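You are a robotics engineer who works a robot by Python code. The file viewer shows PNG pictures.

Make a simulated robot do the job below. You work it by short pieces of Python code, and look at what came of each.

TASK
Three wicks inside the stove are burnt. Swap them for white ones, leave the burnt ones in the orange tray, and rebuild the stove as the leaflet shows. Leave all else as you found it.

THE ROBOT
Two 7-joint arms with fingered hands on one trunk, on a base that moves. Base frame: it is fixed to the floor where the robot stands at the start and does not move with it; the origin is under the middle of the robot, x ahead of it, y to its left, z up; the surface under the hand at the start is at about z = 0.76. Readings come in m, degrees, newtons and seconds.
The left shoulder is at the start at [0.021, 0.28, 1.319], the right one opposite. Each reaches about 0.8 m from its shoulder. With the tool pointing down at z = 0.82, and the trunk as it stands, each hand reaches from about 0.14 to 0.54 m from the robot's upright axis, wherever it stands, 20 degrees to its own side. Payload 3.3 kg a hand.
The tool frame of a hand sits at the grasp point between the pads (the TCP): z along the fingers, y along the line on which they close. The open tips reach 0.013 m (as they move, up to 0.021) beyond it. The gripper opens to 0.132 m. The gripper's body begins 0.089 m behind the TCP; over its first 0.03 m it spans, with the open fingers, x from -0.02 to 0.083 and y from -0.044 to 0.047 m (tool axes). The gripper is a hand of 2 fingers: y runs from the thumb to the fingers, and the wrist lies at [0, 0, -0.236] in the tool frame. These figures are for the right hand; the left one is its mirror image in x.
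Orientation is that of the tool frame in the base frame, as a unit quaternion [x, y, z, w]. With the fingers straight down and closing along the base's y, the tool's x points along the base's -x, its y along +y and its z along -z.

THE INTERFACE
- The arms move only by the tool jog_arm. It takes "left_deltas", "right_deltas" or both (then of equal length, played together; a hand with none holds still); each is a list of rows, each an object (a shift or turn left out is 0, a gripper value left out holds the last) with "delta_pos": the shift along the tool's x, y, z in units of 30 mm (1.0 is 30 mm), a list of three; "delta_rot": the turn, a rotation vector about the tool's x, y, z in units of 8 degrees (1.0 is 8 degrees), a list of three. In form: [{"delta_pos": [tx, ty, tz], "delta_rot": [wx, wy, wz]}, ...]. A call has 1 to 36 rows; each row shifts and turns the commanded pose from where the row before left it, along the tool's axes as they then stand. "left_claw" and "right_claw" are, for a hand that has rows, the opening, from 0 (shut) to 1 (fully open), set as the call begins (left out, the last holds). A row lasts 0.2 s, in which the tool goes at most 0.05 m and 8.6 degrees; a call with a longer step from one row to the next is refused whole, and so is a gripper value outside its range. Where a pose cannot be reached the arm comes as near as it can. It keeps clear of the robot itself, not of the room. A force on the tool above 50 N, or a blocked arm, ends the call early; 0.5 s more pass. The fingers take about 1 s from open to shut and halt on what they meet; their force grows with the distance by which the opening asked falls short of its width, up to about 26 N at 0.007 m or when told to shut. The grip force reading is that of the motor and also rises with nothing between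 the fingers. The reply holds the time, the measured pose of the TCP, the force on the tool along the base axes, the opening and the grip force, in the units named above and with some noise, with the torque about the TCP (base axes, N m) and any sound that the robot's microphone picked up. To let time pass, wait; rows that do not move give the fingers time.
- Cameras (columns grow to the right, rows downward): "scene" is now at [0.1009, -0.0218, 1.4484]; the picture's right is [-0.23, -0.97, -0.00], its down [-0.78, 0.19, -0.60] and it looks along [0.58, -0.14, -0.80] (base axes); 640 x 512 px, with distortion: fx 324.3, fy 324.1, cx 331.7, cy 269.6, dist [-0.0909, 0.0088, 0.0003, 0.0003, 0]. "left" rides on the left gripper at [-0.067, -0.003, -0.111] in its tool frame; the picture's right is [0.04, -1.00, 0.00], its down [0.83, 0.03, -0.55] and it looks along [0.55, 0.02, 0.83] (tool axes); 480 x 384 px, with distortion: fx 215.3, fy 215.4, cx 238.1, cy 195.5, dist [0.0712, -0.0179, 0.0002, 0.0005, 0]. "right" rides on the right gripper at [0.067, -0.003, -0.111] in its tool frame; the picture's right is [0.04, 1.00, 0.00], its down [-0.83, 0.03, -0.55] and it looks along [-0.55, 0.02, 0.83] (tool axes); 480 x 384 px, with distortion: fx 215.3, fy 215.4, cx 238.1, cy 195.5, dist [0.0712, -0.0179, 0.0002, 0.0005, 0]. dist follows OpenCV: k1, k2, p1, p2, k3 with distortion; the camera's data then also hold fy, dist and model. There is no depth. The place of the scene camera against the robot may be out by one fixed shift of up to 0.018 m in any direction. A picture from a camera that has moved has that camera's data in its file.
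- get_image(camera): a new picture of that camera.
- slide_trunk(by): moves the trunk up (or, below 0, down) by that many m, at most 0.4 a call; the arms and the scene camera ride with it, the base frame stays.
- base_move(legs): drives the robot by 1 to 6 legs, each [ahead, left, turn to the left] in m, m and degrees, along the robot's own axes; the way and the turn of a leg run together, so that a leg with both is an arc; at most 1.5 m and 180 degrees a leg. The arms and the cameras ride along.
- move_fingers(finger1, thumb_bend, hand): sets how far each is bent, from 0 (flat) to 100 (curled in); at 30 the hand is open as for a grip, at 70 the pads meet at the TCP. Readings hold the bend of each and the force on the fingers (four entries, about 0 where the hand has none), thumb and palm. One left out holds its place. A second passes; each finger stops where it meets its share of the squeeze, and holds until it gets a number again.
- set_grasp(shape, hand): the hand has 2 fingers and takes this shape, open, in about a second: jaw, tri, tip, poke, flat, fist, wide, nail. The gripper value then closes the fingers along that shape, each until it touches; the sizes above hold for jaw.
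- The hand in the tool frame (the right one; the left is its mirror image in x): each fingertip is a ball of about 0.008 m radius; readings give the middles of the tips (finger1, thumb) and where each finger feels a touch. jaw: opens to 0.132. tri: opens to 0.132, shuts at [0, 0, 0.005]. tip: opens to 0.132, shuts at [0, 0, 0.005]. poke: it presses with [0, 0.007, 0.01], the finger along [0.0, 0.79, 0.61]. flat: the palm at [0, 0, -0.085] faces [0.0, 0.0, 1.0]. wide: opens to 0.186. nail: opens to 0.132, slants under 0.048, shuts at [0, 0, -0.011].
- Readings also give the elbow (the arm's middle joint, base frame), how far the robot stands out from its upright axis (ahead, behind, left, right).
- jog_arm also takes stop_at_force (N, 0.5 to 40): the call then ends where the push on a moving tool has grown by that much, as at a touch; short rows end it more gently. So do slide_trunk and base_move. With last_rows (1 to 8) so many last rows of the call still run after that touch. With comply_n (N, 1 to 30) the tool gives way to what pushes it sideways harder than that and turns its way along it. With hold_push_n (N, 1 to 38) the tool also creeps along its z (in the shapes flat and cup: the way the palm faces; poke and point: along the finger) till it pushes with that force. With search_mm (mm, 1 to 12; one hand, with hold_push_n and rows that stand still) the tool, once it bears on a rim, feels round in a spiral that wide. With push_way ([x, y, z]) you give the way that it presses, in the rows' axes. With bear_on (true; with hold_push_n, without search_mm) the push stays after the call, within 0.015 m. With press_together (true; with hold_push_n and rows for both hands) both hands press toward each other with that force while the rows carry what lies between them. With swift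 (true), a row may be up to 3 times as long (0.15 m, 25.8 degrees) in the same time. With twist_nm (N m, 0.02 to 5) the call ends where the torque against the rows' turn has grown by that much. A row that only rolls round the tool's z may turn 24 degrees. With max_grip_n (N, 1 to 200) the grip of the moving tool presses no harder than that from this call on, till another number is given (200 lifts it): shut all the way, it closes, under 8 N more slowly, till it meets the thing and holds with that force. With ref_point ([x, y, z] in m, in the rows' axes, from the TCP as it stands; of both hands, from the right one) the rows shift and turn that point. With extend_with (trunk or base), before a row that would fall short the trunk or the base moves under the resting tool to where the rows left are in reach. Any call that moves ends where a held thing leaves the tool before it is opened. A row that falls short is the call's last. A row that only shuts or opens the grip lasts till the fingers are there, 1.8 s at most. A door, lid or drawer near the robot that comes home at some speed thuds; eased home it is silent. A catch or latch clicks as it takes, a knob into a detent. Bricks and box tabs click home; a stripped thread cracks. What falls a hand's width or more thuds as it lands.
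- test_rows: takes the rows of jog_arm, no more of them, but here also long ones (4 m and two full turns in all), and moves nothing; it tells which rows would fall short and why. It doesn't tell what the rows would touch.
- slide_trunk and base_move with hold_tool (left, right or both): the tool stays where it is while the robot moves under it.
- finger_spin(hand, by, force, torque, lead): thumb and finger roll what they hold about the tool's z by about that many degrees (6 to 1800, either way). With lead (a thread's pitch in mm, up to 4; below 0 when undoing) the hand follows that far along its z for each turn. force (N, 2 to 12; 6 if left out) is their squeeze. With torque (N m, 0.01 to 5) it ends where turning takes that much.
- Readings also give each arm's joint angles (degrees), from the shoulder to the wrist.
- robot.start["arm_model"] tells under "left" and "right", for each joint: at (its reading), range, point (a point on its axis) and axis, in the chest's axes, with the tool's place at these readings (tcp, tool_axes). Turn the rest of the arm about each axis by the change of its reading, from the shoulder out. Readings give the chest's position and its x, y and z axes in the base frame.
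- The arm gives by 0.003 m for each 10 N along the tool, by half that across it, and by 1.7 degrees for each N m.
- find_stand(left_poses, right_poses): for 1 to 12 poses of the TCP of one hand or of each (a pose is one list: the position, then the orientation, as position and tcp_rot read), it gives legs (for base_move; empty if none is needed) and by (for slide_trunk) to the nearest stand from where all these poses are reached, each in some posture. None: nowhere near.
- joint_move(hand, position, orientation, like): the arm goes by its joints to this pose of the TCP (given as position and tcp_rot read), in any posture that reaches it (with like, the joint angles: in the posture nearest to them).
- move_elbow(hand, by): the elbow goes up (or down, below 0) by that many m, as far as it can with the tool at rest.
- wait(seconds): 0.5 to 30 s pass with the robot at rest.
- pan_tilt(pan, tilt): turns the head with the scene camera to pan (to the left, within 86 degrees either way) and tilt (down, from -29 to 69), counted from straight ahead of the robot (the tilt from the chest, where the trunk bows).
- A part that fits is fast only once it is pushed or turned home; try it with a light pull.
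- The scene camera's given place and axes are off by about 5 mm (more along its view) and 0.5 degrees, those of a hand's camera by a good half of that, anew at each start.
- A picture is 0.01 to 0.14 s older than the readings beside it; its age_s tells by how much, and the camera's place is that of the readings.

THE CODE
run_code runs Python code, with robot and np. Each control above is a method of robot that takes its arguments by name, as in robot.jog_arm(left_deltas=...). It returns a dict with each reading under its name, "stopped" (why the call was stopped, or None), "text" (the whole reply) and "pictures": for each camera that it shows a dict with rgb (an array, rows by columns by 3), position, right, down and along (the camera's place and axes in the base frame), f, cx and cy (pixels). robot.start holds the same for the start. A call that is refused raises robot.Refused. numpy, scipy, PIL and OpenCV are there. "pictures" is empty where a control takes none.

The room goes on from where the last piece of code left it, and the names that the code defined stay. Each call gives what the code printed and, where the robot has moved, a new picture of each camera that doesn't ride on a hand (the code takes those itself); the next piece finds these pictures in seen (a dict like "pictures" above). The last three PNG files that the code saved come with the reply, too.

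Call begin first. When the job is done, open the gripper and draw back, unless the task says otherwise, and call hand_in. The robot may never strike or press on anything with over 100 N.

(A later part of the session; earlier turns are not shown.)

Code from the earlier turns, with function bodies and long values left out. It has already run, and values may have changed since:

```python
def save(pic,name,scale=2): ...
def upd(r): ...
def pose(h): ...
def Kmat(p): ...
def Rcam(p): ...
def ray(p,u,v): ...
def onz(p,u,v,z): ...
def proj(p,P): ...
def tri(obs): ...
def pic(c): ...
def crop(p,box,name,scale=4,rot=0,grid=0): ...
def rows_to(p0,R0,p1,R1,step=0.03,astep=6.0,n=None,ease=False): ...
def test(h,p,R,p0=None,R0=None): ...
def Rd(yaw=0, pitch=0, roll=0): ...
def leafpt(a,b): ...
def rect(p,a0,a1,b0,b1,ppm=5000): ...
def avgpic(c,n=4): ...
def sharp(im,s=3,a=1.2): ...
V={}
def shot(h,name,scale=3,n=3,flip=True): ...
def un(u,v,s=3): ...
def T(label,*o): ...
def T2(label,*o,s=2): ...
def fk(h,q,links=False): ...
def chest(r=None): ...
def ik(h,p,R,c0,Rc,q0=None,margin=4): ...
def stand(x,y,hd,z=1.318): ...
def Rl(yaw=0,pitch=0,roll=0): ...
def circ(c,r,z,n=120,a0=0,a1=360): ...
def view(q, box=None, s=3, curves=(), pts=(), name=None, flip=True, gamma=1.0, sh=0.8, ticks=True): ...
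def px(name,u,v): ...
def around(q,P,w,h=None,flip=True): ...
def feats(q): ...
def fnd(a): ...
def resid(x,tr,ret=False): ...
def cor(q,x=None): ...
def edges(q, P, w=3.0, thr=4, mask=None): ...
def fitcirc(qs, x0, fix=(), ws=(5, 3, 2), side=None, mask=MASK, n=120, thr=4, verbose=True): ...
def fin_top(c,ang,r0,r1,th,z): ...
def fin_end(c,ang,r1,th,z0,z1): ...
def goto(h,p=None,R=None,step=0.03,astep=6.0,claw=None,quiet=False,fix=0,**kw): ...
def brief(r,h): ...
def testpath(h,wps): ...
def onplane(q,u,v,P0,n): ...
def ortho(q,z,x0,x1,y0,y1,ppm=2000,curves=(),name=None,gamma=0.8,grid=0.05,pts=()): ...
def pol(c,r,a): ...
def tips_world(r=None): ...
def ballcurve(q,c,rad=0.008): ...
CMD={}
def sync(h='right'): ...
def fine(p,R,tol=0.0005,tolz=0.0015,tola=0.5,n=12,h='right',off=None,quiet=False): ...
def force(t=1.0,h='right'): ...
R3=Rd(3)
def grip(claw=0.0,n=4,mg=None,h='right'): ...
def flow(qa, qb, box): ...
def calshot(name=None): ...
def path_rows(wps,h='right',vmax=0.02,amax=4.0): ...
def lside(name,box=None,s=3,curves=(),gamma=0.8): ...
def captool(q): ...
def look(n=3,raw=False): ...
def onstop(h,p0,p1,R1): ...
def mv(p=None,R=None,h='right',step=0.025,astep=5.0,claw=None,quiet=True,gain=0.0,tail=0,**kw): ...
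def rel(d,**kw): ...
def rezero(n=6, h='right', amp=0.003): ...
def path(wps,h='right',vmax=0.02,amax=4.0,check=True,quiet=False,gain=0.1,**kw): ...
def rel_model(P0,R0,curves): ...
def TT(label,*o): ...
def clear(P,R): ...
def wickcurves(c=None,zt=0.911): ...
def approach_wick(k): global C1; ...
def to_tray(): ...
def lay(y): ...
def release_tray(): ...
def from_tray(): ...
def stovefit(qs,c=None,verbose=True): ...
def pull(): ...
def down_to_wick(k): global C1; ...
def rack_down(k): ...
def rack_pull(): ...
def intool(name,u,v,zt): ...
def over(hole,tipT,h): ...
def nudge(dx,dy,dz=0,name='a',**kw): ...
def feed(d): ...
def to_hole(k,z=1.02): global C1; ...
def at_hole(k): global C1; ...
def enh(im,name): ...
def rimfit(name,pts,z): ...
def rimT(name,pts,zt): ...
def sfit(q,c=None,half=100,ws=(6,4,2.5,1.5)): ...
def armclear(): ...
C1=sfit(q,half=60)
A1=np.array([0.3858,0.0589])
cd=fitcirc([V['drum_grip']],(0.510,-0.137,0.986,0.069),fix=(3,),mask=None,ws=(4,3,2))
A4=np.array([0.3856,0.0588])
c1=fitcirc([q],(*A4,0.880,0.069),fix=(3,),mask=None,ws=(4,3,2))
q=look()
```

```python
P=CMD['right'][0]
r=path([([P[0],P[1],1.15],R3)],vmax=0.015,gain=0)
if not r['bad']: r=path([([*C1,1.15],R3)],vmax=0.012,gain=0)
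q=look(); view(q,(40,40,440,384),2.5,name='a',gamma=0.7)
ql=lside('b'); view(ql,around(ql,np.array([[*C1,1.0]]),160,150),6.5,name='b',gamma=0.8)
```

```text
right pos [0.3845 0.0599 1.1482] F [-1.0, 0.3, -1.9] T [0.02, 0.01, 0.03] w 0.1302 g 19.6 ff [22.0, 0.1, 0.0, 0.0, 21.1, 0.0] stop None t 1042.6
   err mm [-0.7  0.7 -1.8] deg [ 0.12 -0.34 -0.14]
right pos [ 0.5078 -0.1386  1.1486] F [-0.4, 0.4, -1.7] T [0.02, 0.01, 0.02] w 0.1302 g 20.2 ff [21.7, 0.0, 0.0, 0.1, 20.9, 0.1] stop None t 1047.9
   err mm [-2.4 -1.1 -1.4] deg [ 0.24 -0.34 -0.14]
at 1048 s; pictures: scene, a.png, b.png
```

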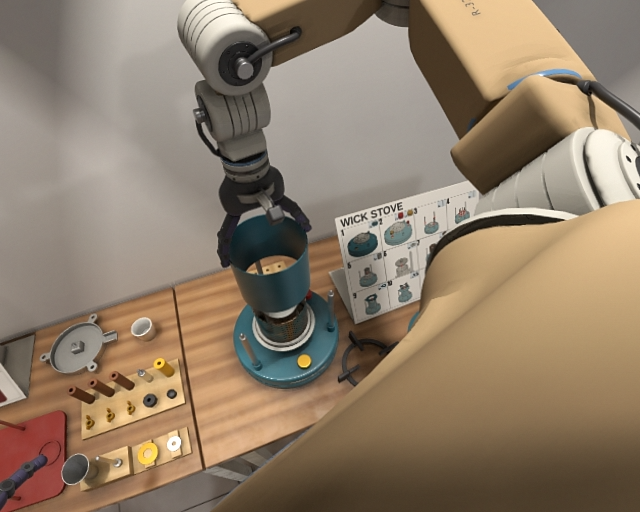

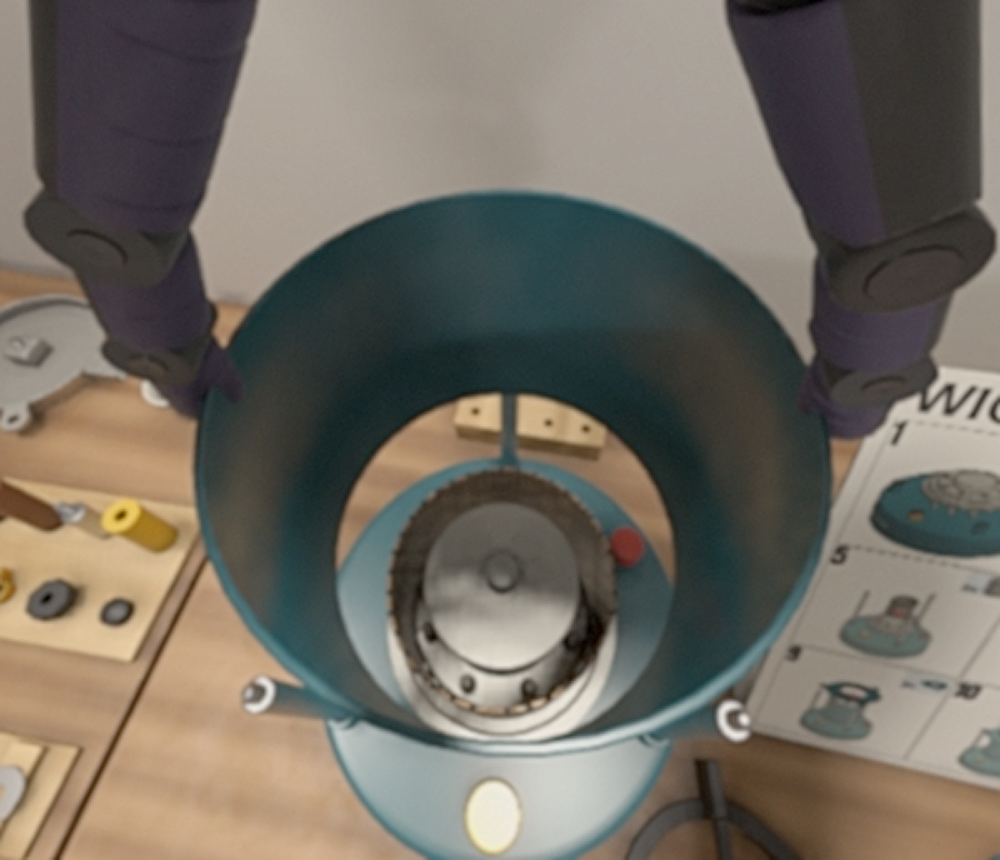

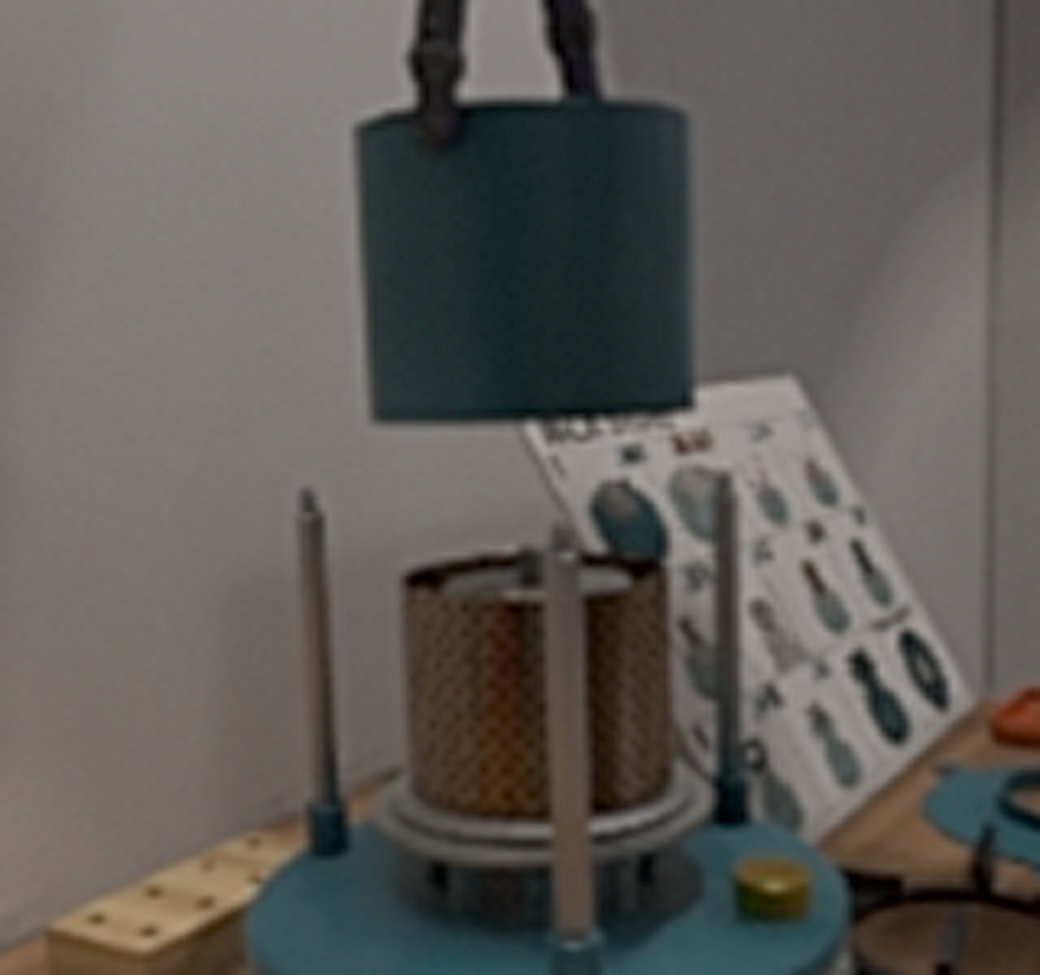

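```python
def drumfit(q,verbose=True):
    P=q['tcp'][0]
    b=fitcirc([q],(P[0],P[1],P[2]-0.113,0.0665),fix=(2,),side=('far',115),mask=None,ws=(5,3,2),thr=6,verbose=verbose)
    t=fitcirc([q],(P[0],P[1],P[2]+0.003,0.0695),fix=(2,),side=('far',60),mask=None,ws=(5,3,2),thr=6,verbose=verbose)
    return b[:2]-P[:2],t[:2]-P[:2]
def capfit(q,c=None):
    c=C1 if c is None else c
    return fitcirc([q],(*c,0.9625,0.04),fix=(2,3),mask=None,ws=(5,3,2),thr=6)[:2]
print('held',drumfit(V['drum_held'])); print('now',drumfit(q))
for n in ('cap_done','brown_done'):
    print(n,capfit(V[n])-sfit(V[n],half=60))
print('ref cap',capfit(V['drum_grip'],(0.51,-0.137)))
cc=capfit(q)
r=mv([*C1,1.095],R3,step=0.006,stop_at_force=3,quiet=False)
q=look(); cc=capfit(q); db,dt=drumfit(q); print(db,dt,CMD['right'][0][:2]+db-cc)
P=CMD['right'][0]
view(q,(140,170,340,360),5,[circ(cc,0.04,0.9625),circ(P[:2]+db,0.0665,P[2]-0.113)],name='a',gamma=0.7)
```

```text
circle [0.3851 0.0596 0.7855 0.0678] n 114 med 0.11
circle [0.3852 0.0589 0.9015 0.0683] n 120 med 0.11
held (array([-0.0001,  0.0004]), array([ 0.    , -0.0003]))
circle [ 0.5097 -0.1386  1.037   0.0677] n 120 med 0.08
circle [ 0.5084 -0.1392  1.153   0.0691] n 120 med 0.15
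now (array([-0.0005, -0.001 ]), array([-0.0018, -0.0017]))
circle [ 0.5066 -0.1372  0.9625  0.04  ] n 117 med 0.18
circle [ 0.5176 -0.1359  0.8706  0.0741] n 105 med 0.38
cap_done [-0.0109 -0.0013]
circle [ 0.5111 -0.138   0.9625  0.04  ] n 120 med 0.55
circle [ 0.5102 -0.1375  0.8706  0.0741] n 117 med 0.15
brown_done [ 0.0009 -0.0005]
circle [ 0.5103 -0.1363  0.9625  0.04  ] n 120 med 0.59
ref cap [ 0.5103 -0.1363]
circle [ 0.5098 -0.137   0.9625  0.04  ] n 120 med 0.24
right pos [ 0.5093 -0.1356  1.0942] F [0.6, -0.1, -2.1] T [0.02, -0.02, -0.03] w 0.1302 g 19.8 ff [21.6, 0.1, 0.1, 0.0, 20.9, 0.0] stop None t 1051.0
   err mm [-0.9  1.9 -0.8] deg [ 0.24 -0.22 -0.14]
circle [ 0.5103 -0.1379  0.9625  0.04  ] n 84 med 0.21
circle [ 0.5096 -0.1385  0.982   0.0677] n 120 med 0.11
circle [ 0.5089 -0.1393  1.098   0.0687] n 120 med 0.07
[-0.0007 -0.0009] [-0.0013 -0.0018] [-0.0007 -0.0006]
at 1052 s; pictures: scene, a.png
```

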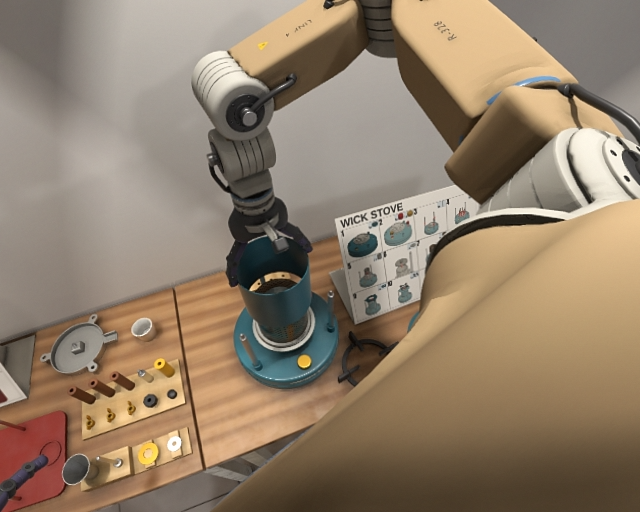

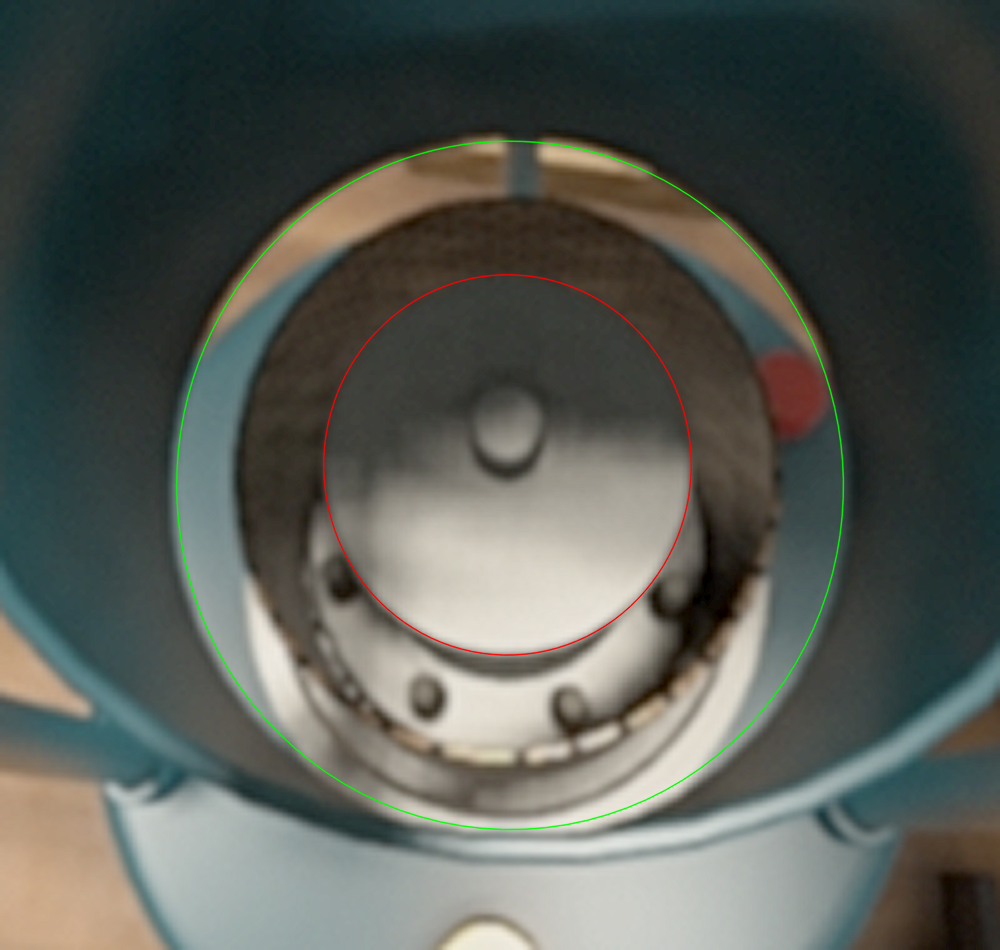

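```python
def capfitz(q,c=None):
    c=C1 if c is None else c
    return fitcirc([q],(*c,0.9635,0.04),fix=(3,),mask=None,ws=(5,3,2),thr=6)[:3]
cr=capfitz(V['drum_grip'],(0.51,-0.137)); print('ref tcp-cap',V['drum_grip']['tcp'][0]-cr)
cb=capfitz(V['brown_done']); print('cap - flange',cb[:2]-np.array([0.5102,-0.1375]))
P=CMD['right'][0]
r=mv([P[0]+0.0005,P[1]+0.0004,1.04],R3,step=0.004,stop_at_force=2.5,quiet=False)
q=look(); cc=capfitz(q); print(CMD['right'][0]-cc)
P=CMD['right'][0]
r=mv([P[0],P[1],0.997],R3,step=0.003,stop_at_force=2.5,quiet=False)
q=look(); cc=capfitz(q); print(CMD['right'][0]-cc)
view(q,(40,40,440,384),2.5,name='a',gamma=0.7)
view(q,(150,230,330,350),6,name='c',gamma=0.5)
ql=lside('b'); view(ql,around(ql,np.array([[*C1,0.9]]),90,50),12,name='b',gamma=0.7)
```

```text
circle [ 0.5098 -0.1364  0.9638  0.04  ] n 120 med 0.15
ref tcp-cap [-0.0003 -0.0007  0.0187]
circle [ 0.51   -0.1379  0.9655  0.04  ] n 120 med 0.09
cap - flange [-0.0002 -0.0004]
right pos [ 0.5091 -0.1371  1.0402] F [0.9, 1.0, -1.6] T [-0.01, 0.01, -0.01] w 0.1302 g 19.3 ff [21.5, 0.0, 0.0, 0.0, 20.6, 0.0] stop None t 1054.8
   err mm [-1.6  0.   0.2] deg [ 0.35 -0.22 -0.02]
circle [ 0.5107 -0.1369  0.9623  0.04  ] n 119 med 0.18
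[ 0.     -0.0002  0.0777]
right pos [ 0.5106 -0.137   0.9959] F [0.6, -0.2, -2.2] T [0.0, -0.01, 0.03] w 0.1302 g 19.9 ff [21.6, 0.1, 0.0, 0.0, 20.8, 0.0] stop None t 1058.8
   err mm [-0.1  0.1 -1.1] deg [ 0.24 -0.22 -0.02]
circle [ 0.5113 -0.1367  0.9646  0.04  ] n 120 med 0.15
[-0.0005 -0.0004  0.0324]
at 1059 s; pictures: scene, a.png, c.png, b.png
```

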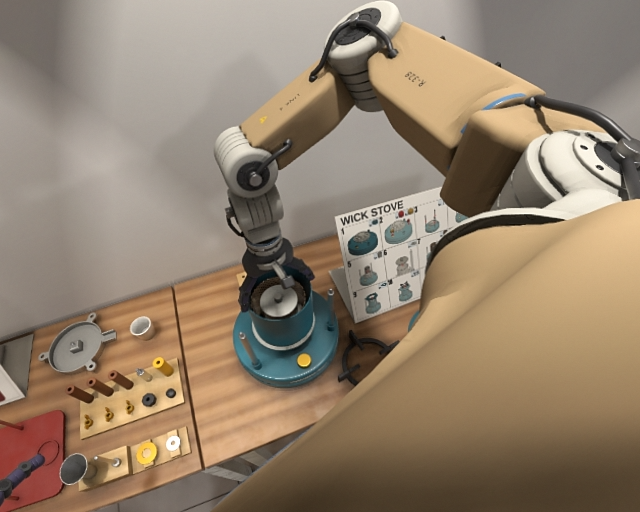

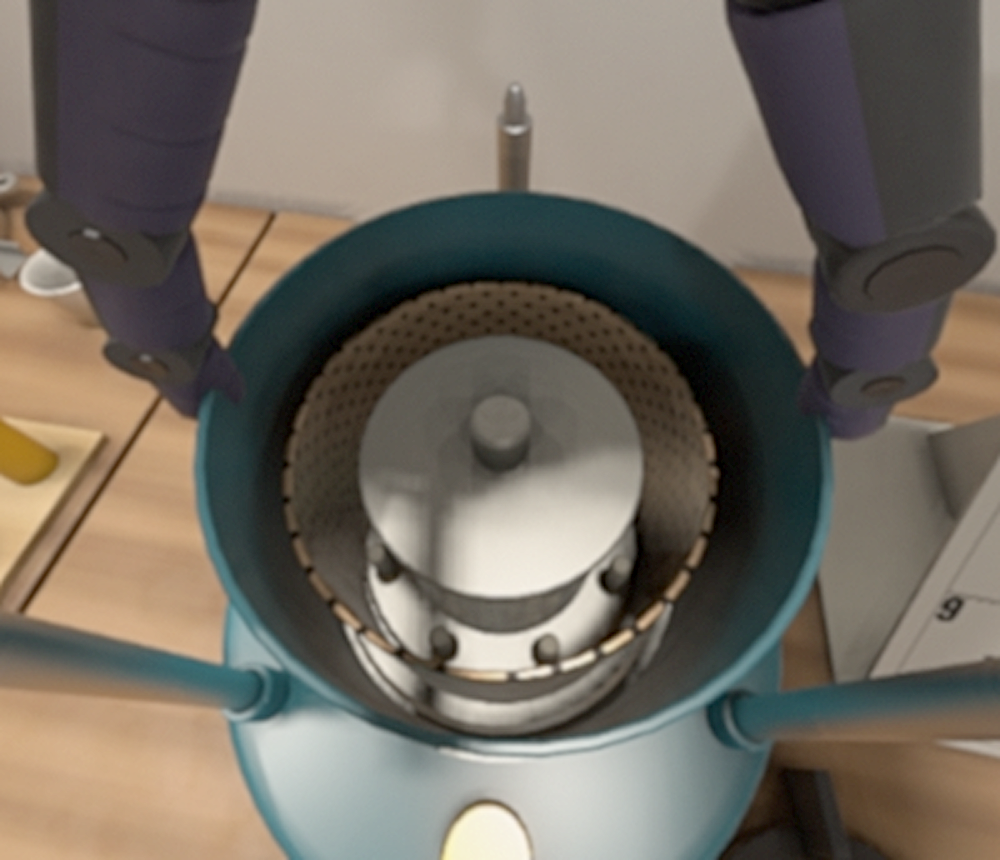

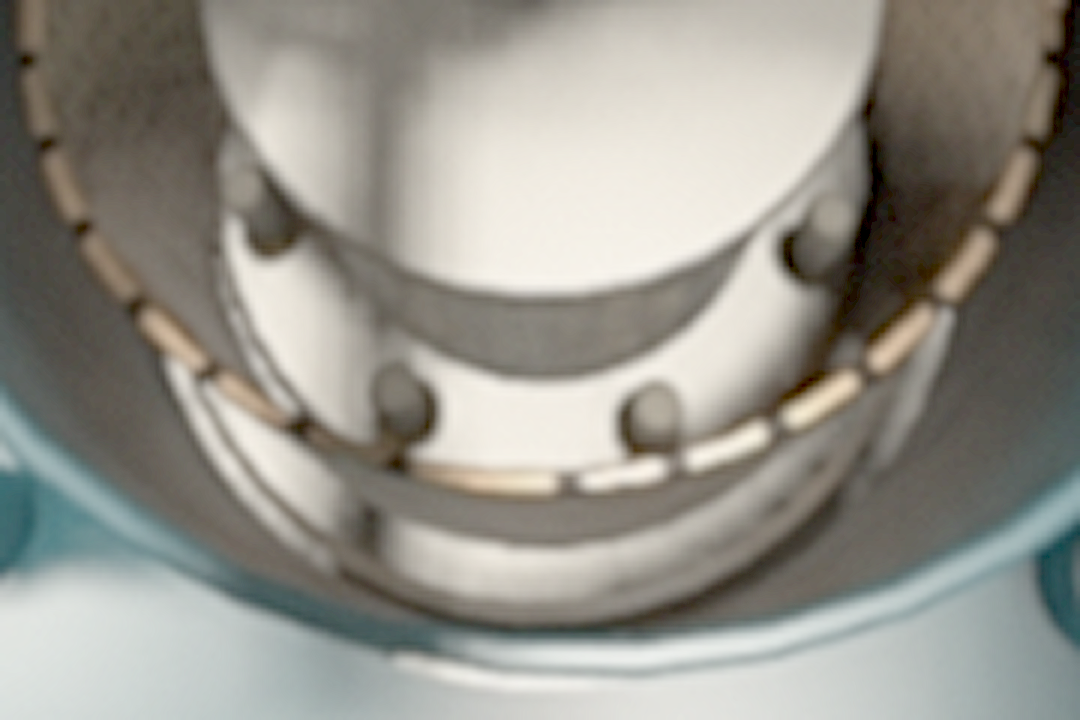

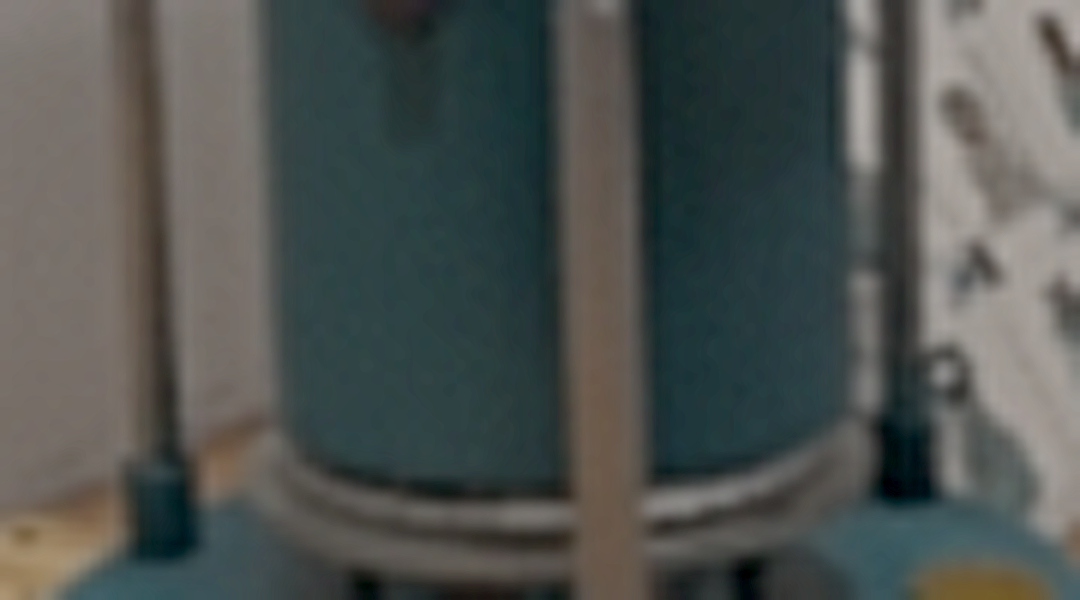

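```python
P=CMD['right'][0]
r=mv([P[0]+0.0009,P[1]+0.0012,0.996],R3,step=0.002)
q=look(); cc=capfitz(q); print(CMD['right'][0]-cc)
P=CMD['right'][0]
r=mv([P[0],P[1],0.978],R3,step=0.0008,stop_at_force=4,quiet=False)
print(force(0.6),CMD['right'][0])
q=look(); cc=capfitz(q); print(CMD['right'][0]-cc)
view(q,(40,40,440,384),2.5,name='a',gamma=0.7)
ql=lside('b'); view(ql,around(ql,np.array([[*C1,0.9]]),90,50),12,name='b',gamma=0.7)
```

```text
circle [ 0.5109 -0.1368  0.9639  0.04  ] n 120 med 0.15
[0.0007 0.0009 0.0321]
right pos [ 0.5096 -0.1361  0.9849] F [-0.3, 0.6, -0.6] T [0.0, -0.02, -0.02] w 0.1302 g 20.4 ff [21.4, 0.1, 0.1, 0.1, 20.8, 0.0] stop stopped in row 16 (right hand): the force on the tool changed by as much as was asked; the commanded pose now lies on the row's line, as far along as the tool got t 1064.1
   >> stopped in row 16 (right hand): the force on the tool changed by as much as was asked; the commanded pose now lies on the row's line, as far along as the tool got
   err mm [-2.  -0.2  6.9] deg [ 0.12 -0.34 -0.14]
(array([-0.3,  0.8, -0.3]), array([-0.04,  0.  ,  0.04])) [ 0.5116 -0.1359  0.9849]
circle [ 0.5114 -0.137   0.9635  0.04  ] n 120 med 0.16
[0.0002 0.0011 0.0214]
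at 1065 s; pictures: scene, a.png, b.png
```

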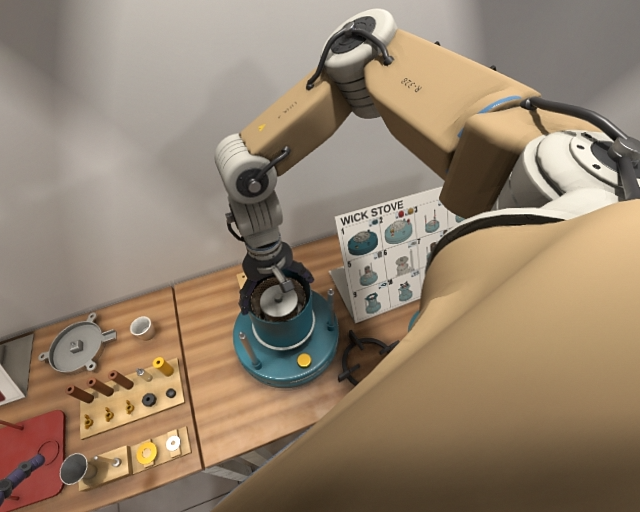

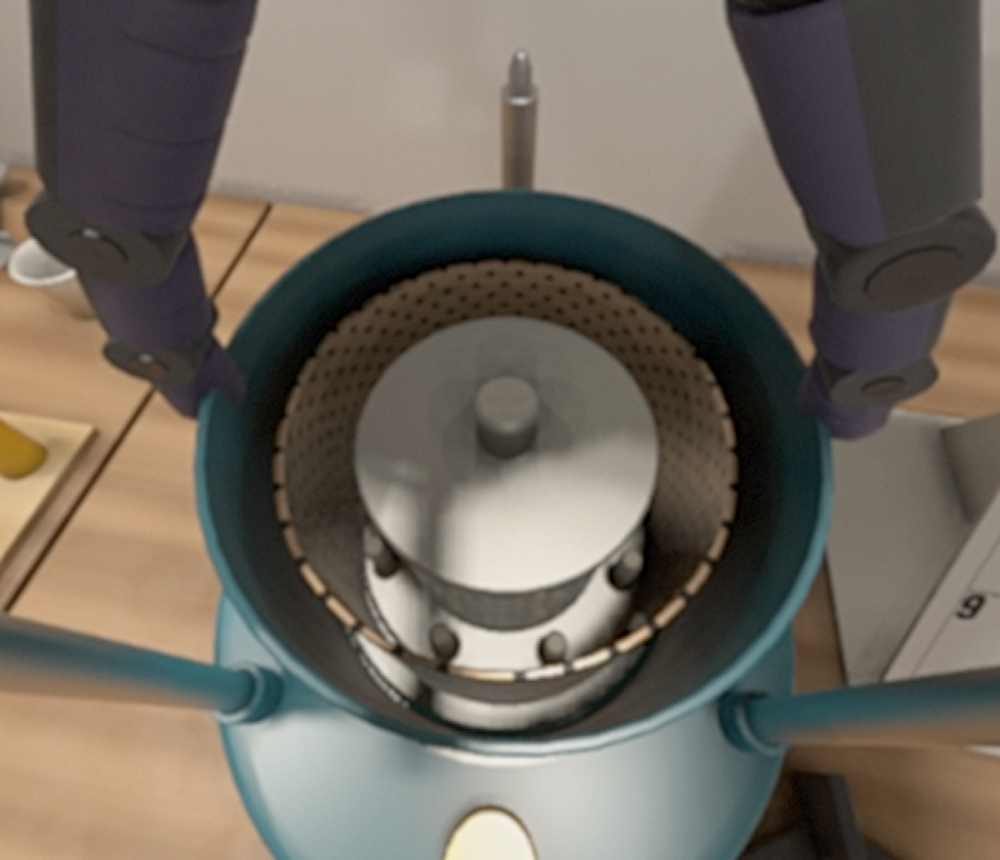

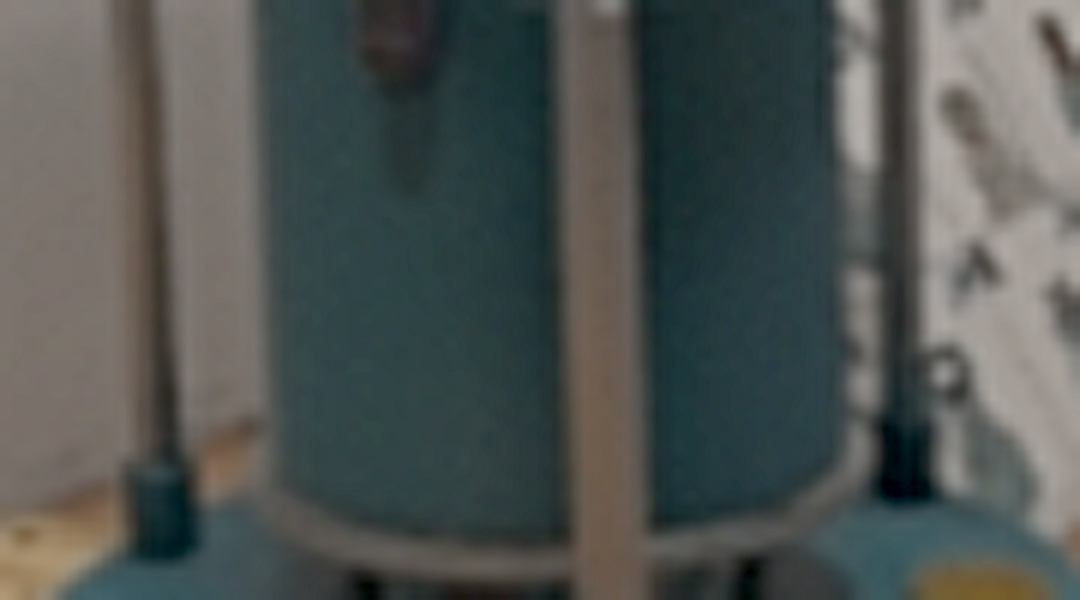

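```python
r=grip(0.84,5)
q=look(); cc=capfitz(q); dd=fitcirc([q],(*cc[:2],0.986,0.069),fix=(3,),mask=None,ws=(4,3,2)); print('rim-cap',dd[:3]-cc,'ref',cd[:3]-cr)
view(q,(40,40,440,384),2.5,name='c',gamma=0.7)
C1=cc[:2]+np.array([0.0002,0.0004])
r=mv([*C1,1.07],R3,step=0.006,quiet=False,stop_at_force=4)
q=look(); V['drum_done']=q; view(q,(120,130,360,360),4,name='a',gamma=0.7)
view(V['drum0'],(120,130,360,360),4,name='b',gamma=0.7); print(V['drum0']['tcp'][0])
```

```text
right pos [ 0.5097 -0.1373  0.986 ] F [-0.2, 0.6, 0.0] T [0.01, -0.03, -0.01] w 0.1587 g 0.0 ff [0.1, 0.0, 0.0, 0.0, 0.1, 0.0] stop None t 1067.2
   tips [[-0.0007, 0.086, -0.0021], [0.0005, -0.087, -0.0037]]
circle [ 0.5114 -0.1368  0.9637  0.04  ] n 120 med 0.16
circle [ 0.5121 -0.1372  0.9861  0.069 ] n 118 med 0.28
rim-cap [ 0.0007 -0.0004  0.0224] ref [-0.0003 -0.0008  0.0225]
right pos [ 0.5092 -0.1361  1.0712] F [-0.4, -0.4, 0.2] T [0.02, 0.0, 0.02] w 0.1587 g 0.1 ff [0.0, 0.0, 0.0, 0.0, 0.0, 0.0] stop None t 1071.6
   err mm [-2.4  0.3  1.2] deg [ 0.24 -0.34 -0.02]
[ 0.5092 -0.1361  1.0812]
at 1072 s; pictures: scene, c.png, a.png, b.png
```

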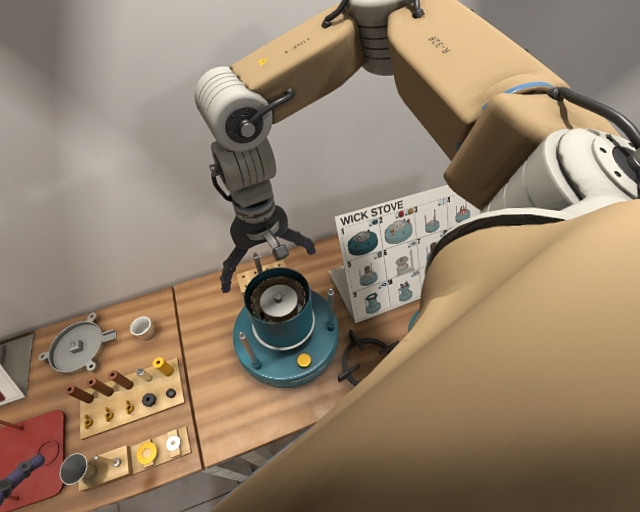

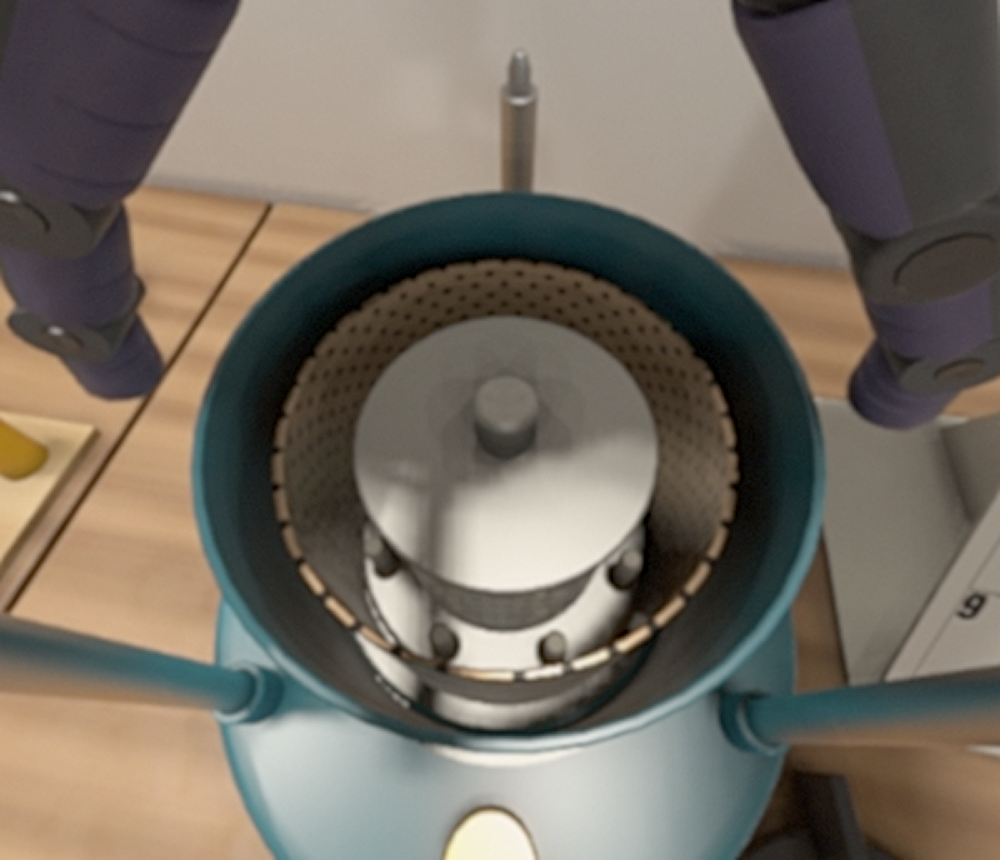

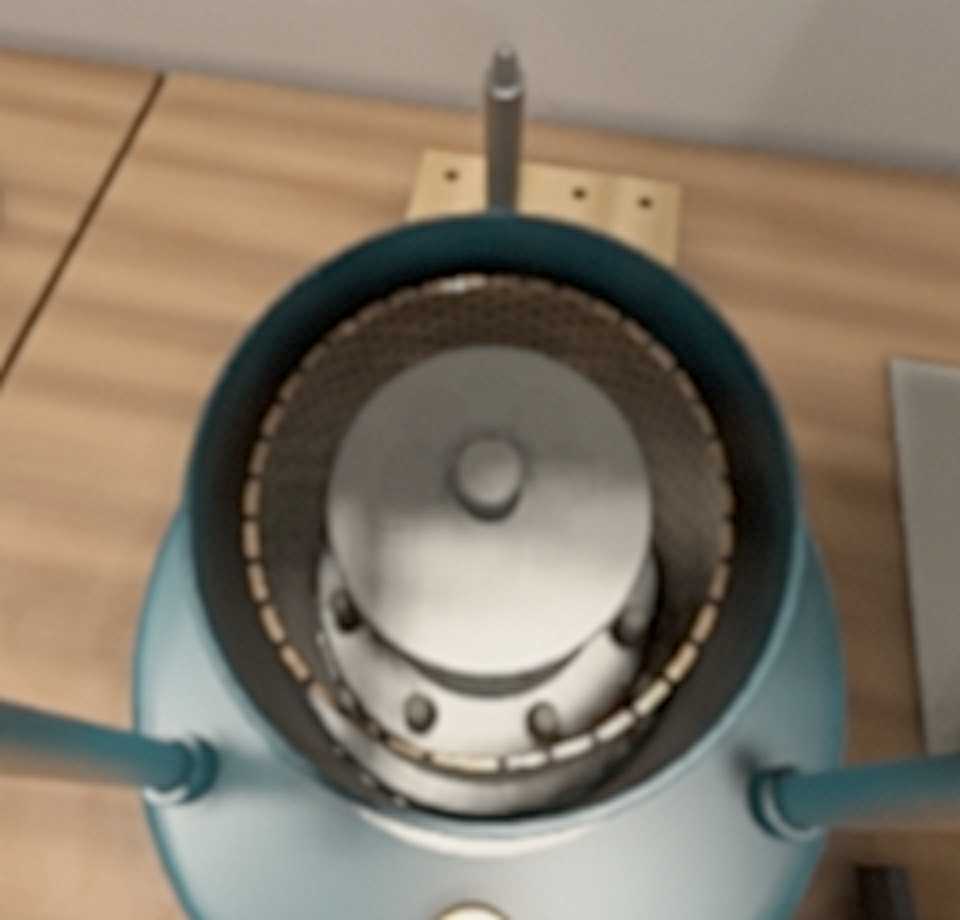

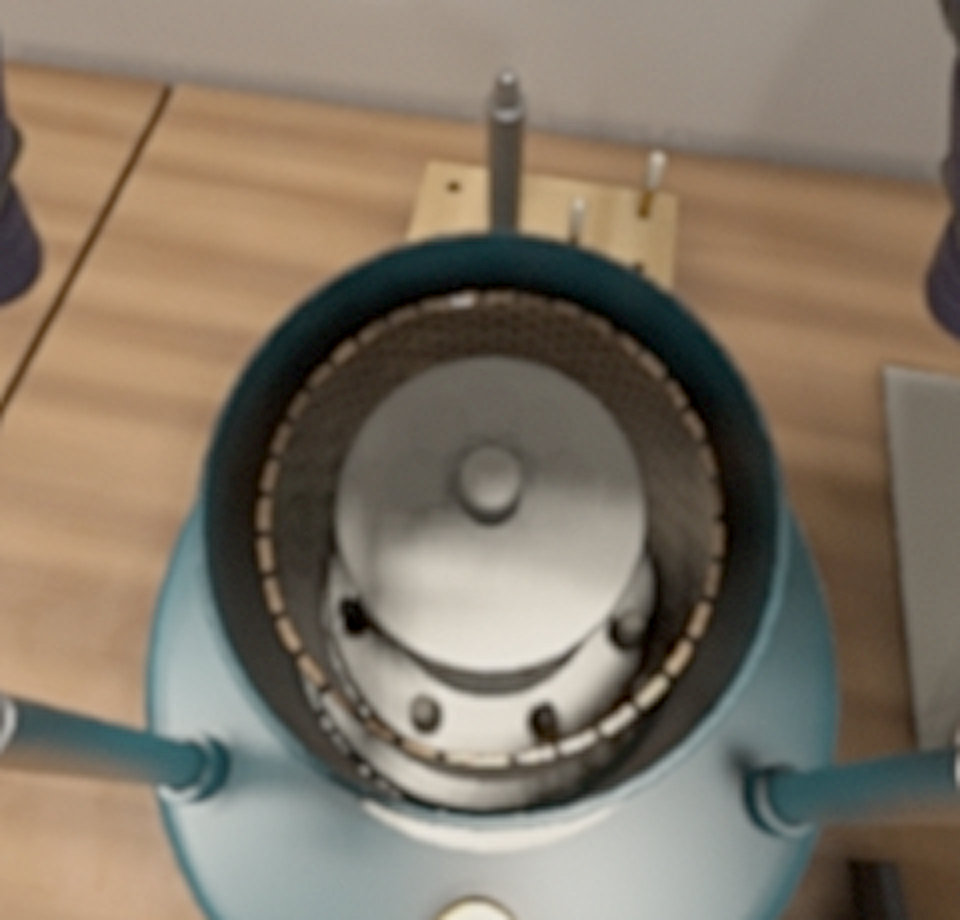

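```python
r=mv([*C1,1.10],R3,step=0.01)
r=upd(robot.set_grasp(shape='jaw',hand='right')); r=grip(0.95,5)
q=look(); V['pins']=q; cc=capfitz(q)
pins=[circ(pol(C1,0.1115,a),0.006,0.993,30) for a in (3,123,-117)]
view(q,(80,130,400,384),3.3,pins,name='a',gamma=0.7)
view(V['plate_grip'],(0,0,480,384),2.2,name='b',gamma=0.7); print(V['plate_grip']['tcp'][0])
view(V['plate_up'],(0,0,480,384),2.2,name='c',gamma=0.7); print(V['plate_up']['tcp'][0])
```

```text
right pos [ 0.5093 -0.1363  1.0994] F [0.1, -0.6, -0.6] T [-0.04, 0.03, 0.0] w 0.1245 g 0.1 ff [0.0, 0.0, 0.0, 0.1, 0.1, 0.1] stop None t 1075.8
   tips [[-0.0002, 0.0701, 0.0048], [-0.0002, -0.0712, 0.0055]]
circle [ 0.5111 -0.1371  0.9635  0.04  ] n 120 med 0.12
[ 0.511  -0.136   1.0094]
[ 0.5107 -0.1374  1.0439]
at 1076 s; pictures: scene, a.png, b.png, c.png
```

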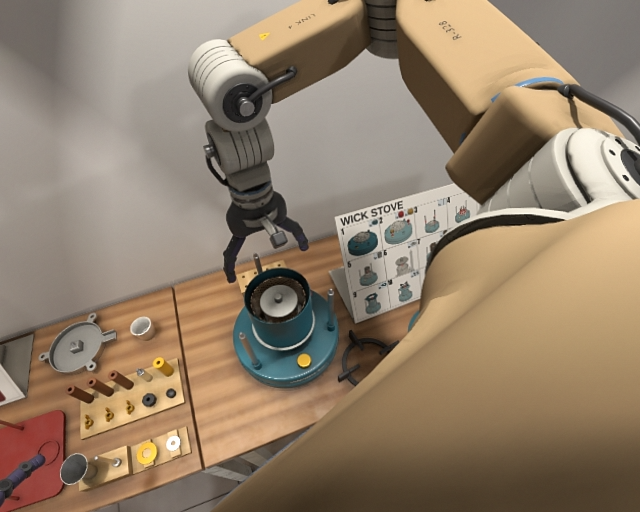

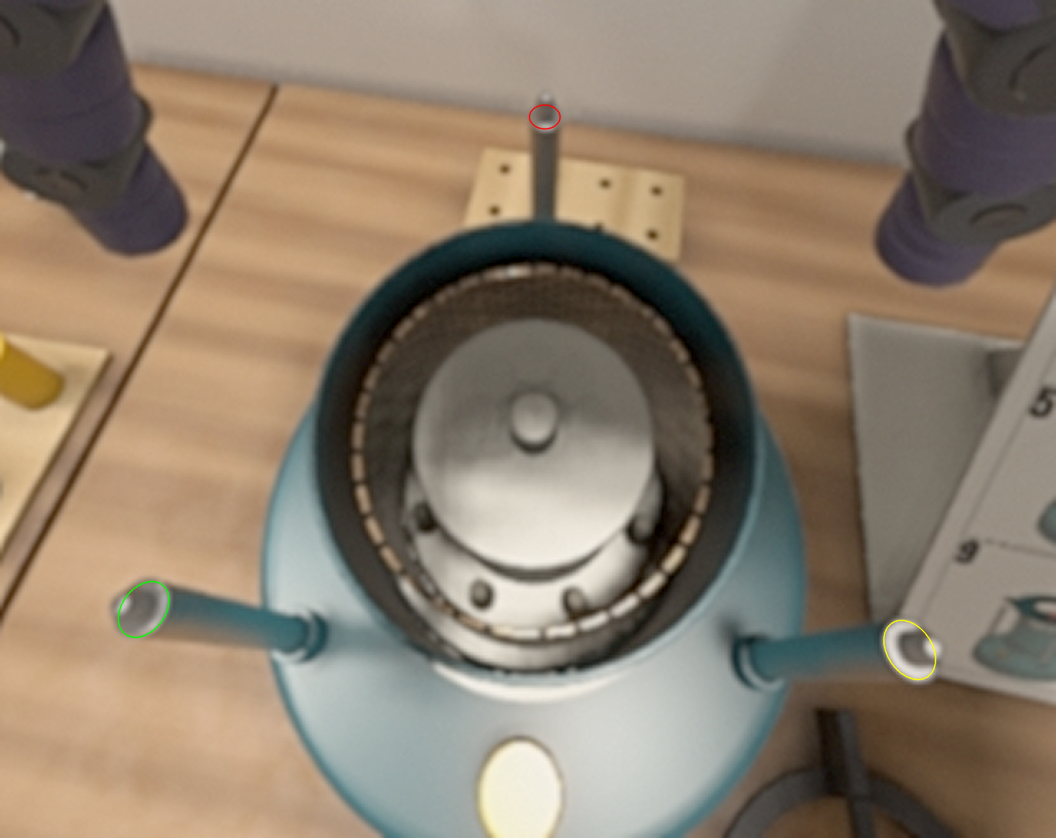

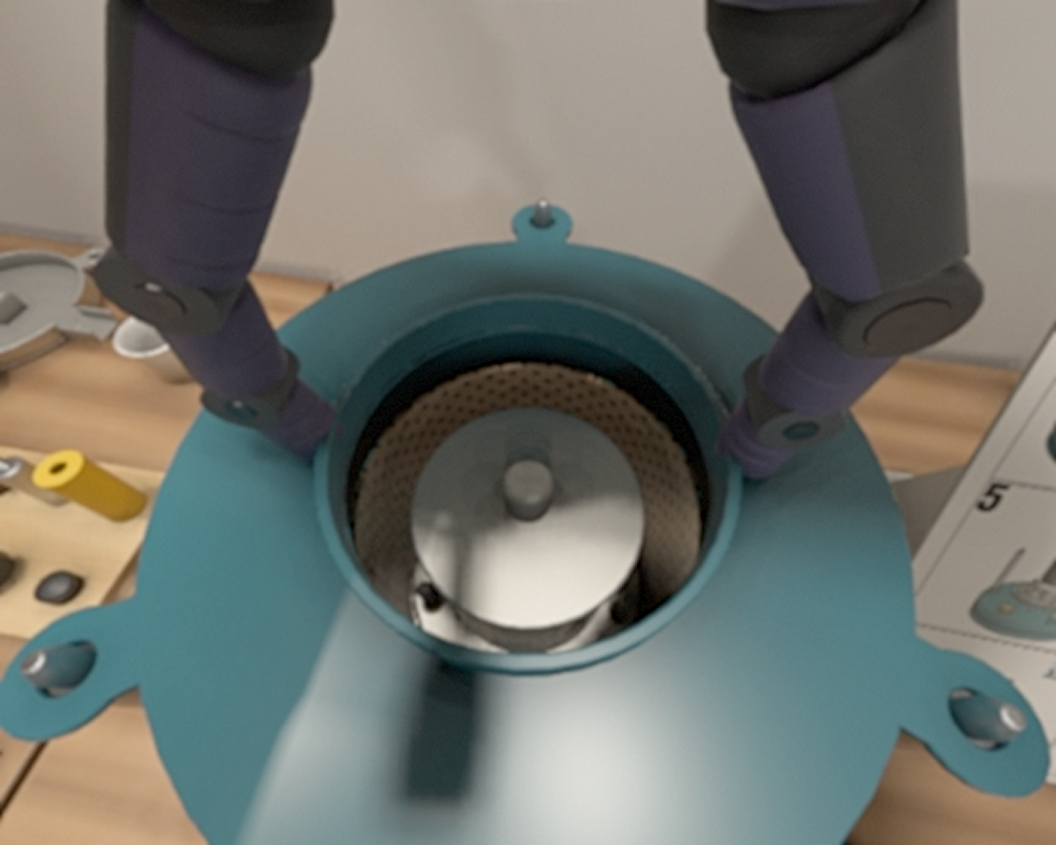

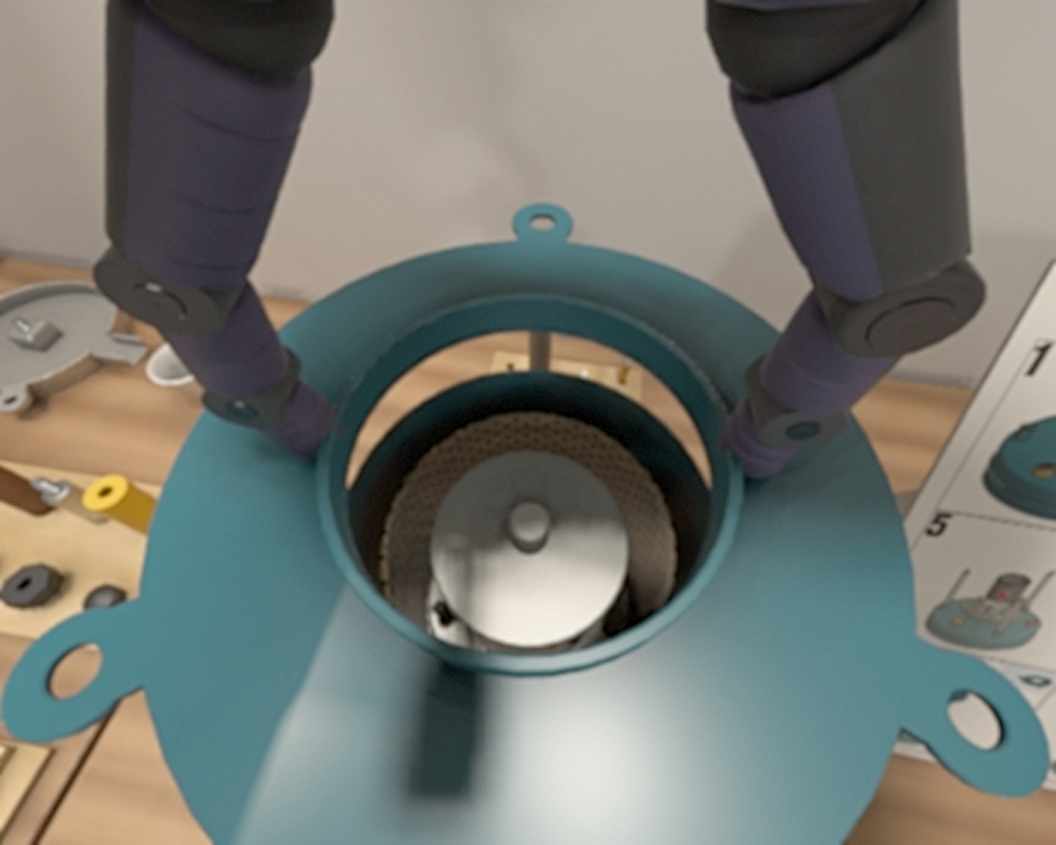

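```python
B2=np.array([0.3233,-0.5107]); Rp=Rd(-32)
r=path([([0.47,-0.30,1.08],R3),([0.43,-0.38,1.06],R3),([0.38,-0.45,0.93],Rd(-20)),([*B2,0.86],Rp)],gain=0)
r=mv([*B2,0.81],Rp,step=0.008,stop_at_force=3,quiet=False)
q=look(); pc=fitcirc([q],(*B2,0.7626,0.0998),fix=(3,),ws=(5,3,2))
view(q,(0,0,480,384),2.2,[circ(pc,0.0998,pc[2])]+[circ(pol(pc[:2],0.1118,-32+a),0.005,pc[2],24) for a in (0,120,240)],name='a',gamma=0.7)
pr=fitcirc([V['plate_grip']],(0.511,-0.136,0.9955,0.0998),fix=(3,),ws=(5,3,2)); print(V['plate_grip']['tcp'][0]-pr[:3])
```

```text
right pos [ 0.3238 -0.5107  0.8585] F [0.4, 0.1, 1.1] T [-0.01, -0.02, 0.02] w 0.1245 g 0.1 ff [0.0, 0.0, 0.0, 0.0, 0.1, 0.0] stop None t 1083.5
   err mm [ 0.5  0.  -1.5] deg [ 0.08 -0.14 -0.16]
right pos [ 0.3232 -0.5104  0.8076] F [0.2, 0.2, -0.1] T [0.0, -0.02, -0.03] w 0.1245 g 0.1 ff [0.1, 0.0, 0.0, 0.1, 0.0, 0.0] stop None t 1085.9
   err mm [-0.1  0.3 -2.4] deg [ 0.11 -0.03 -0.16]
circle [ 0.3237 -0.5108  0.7647  0.0998] n 71 med 0.15
circle [ 0.5091 -0.1364  0.9952  0.0998] n 60 med 0.11
[0.0019 0.0004 0.0142]
at 1086 s; pictures: scene, a.png
```

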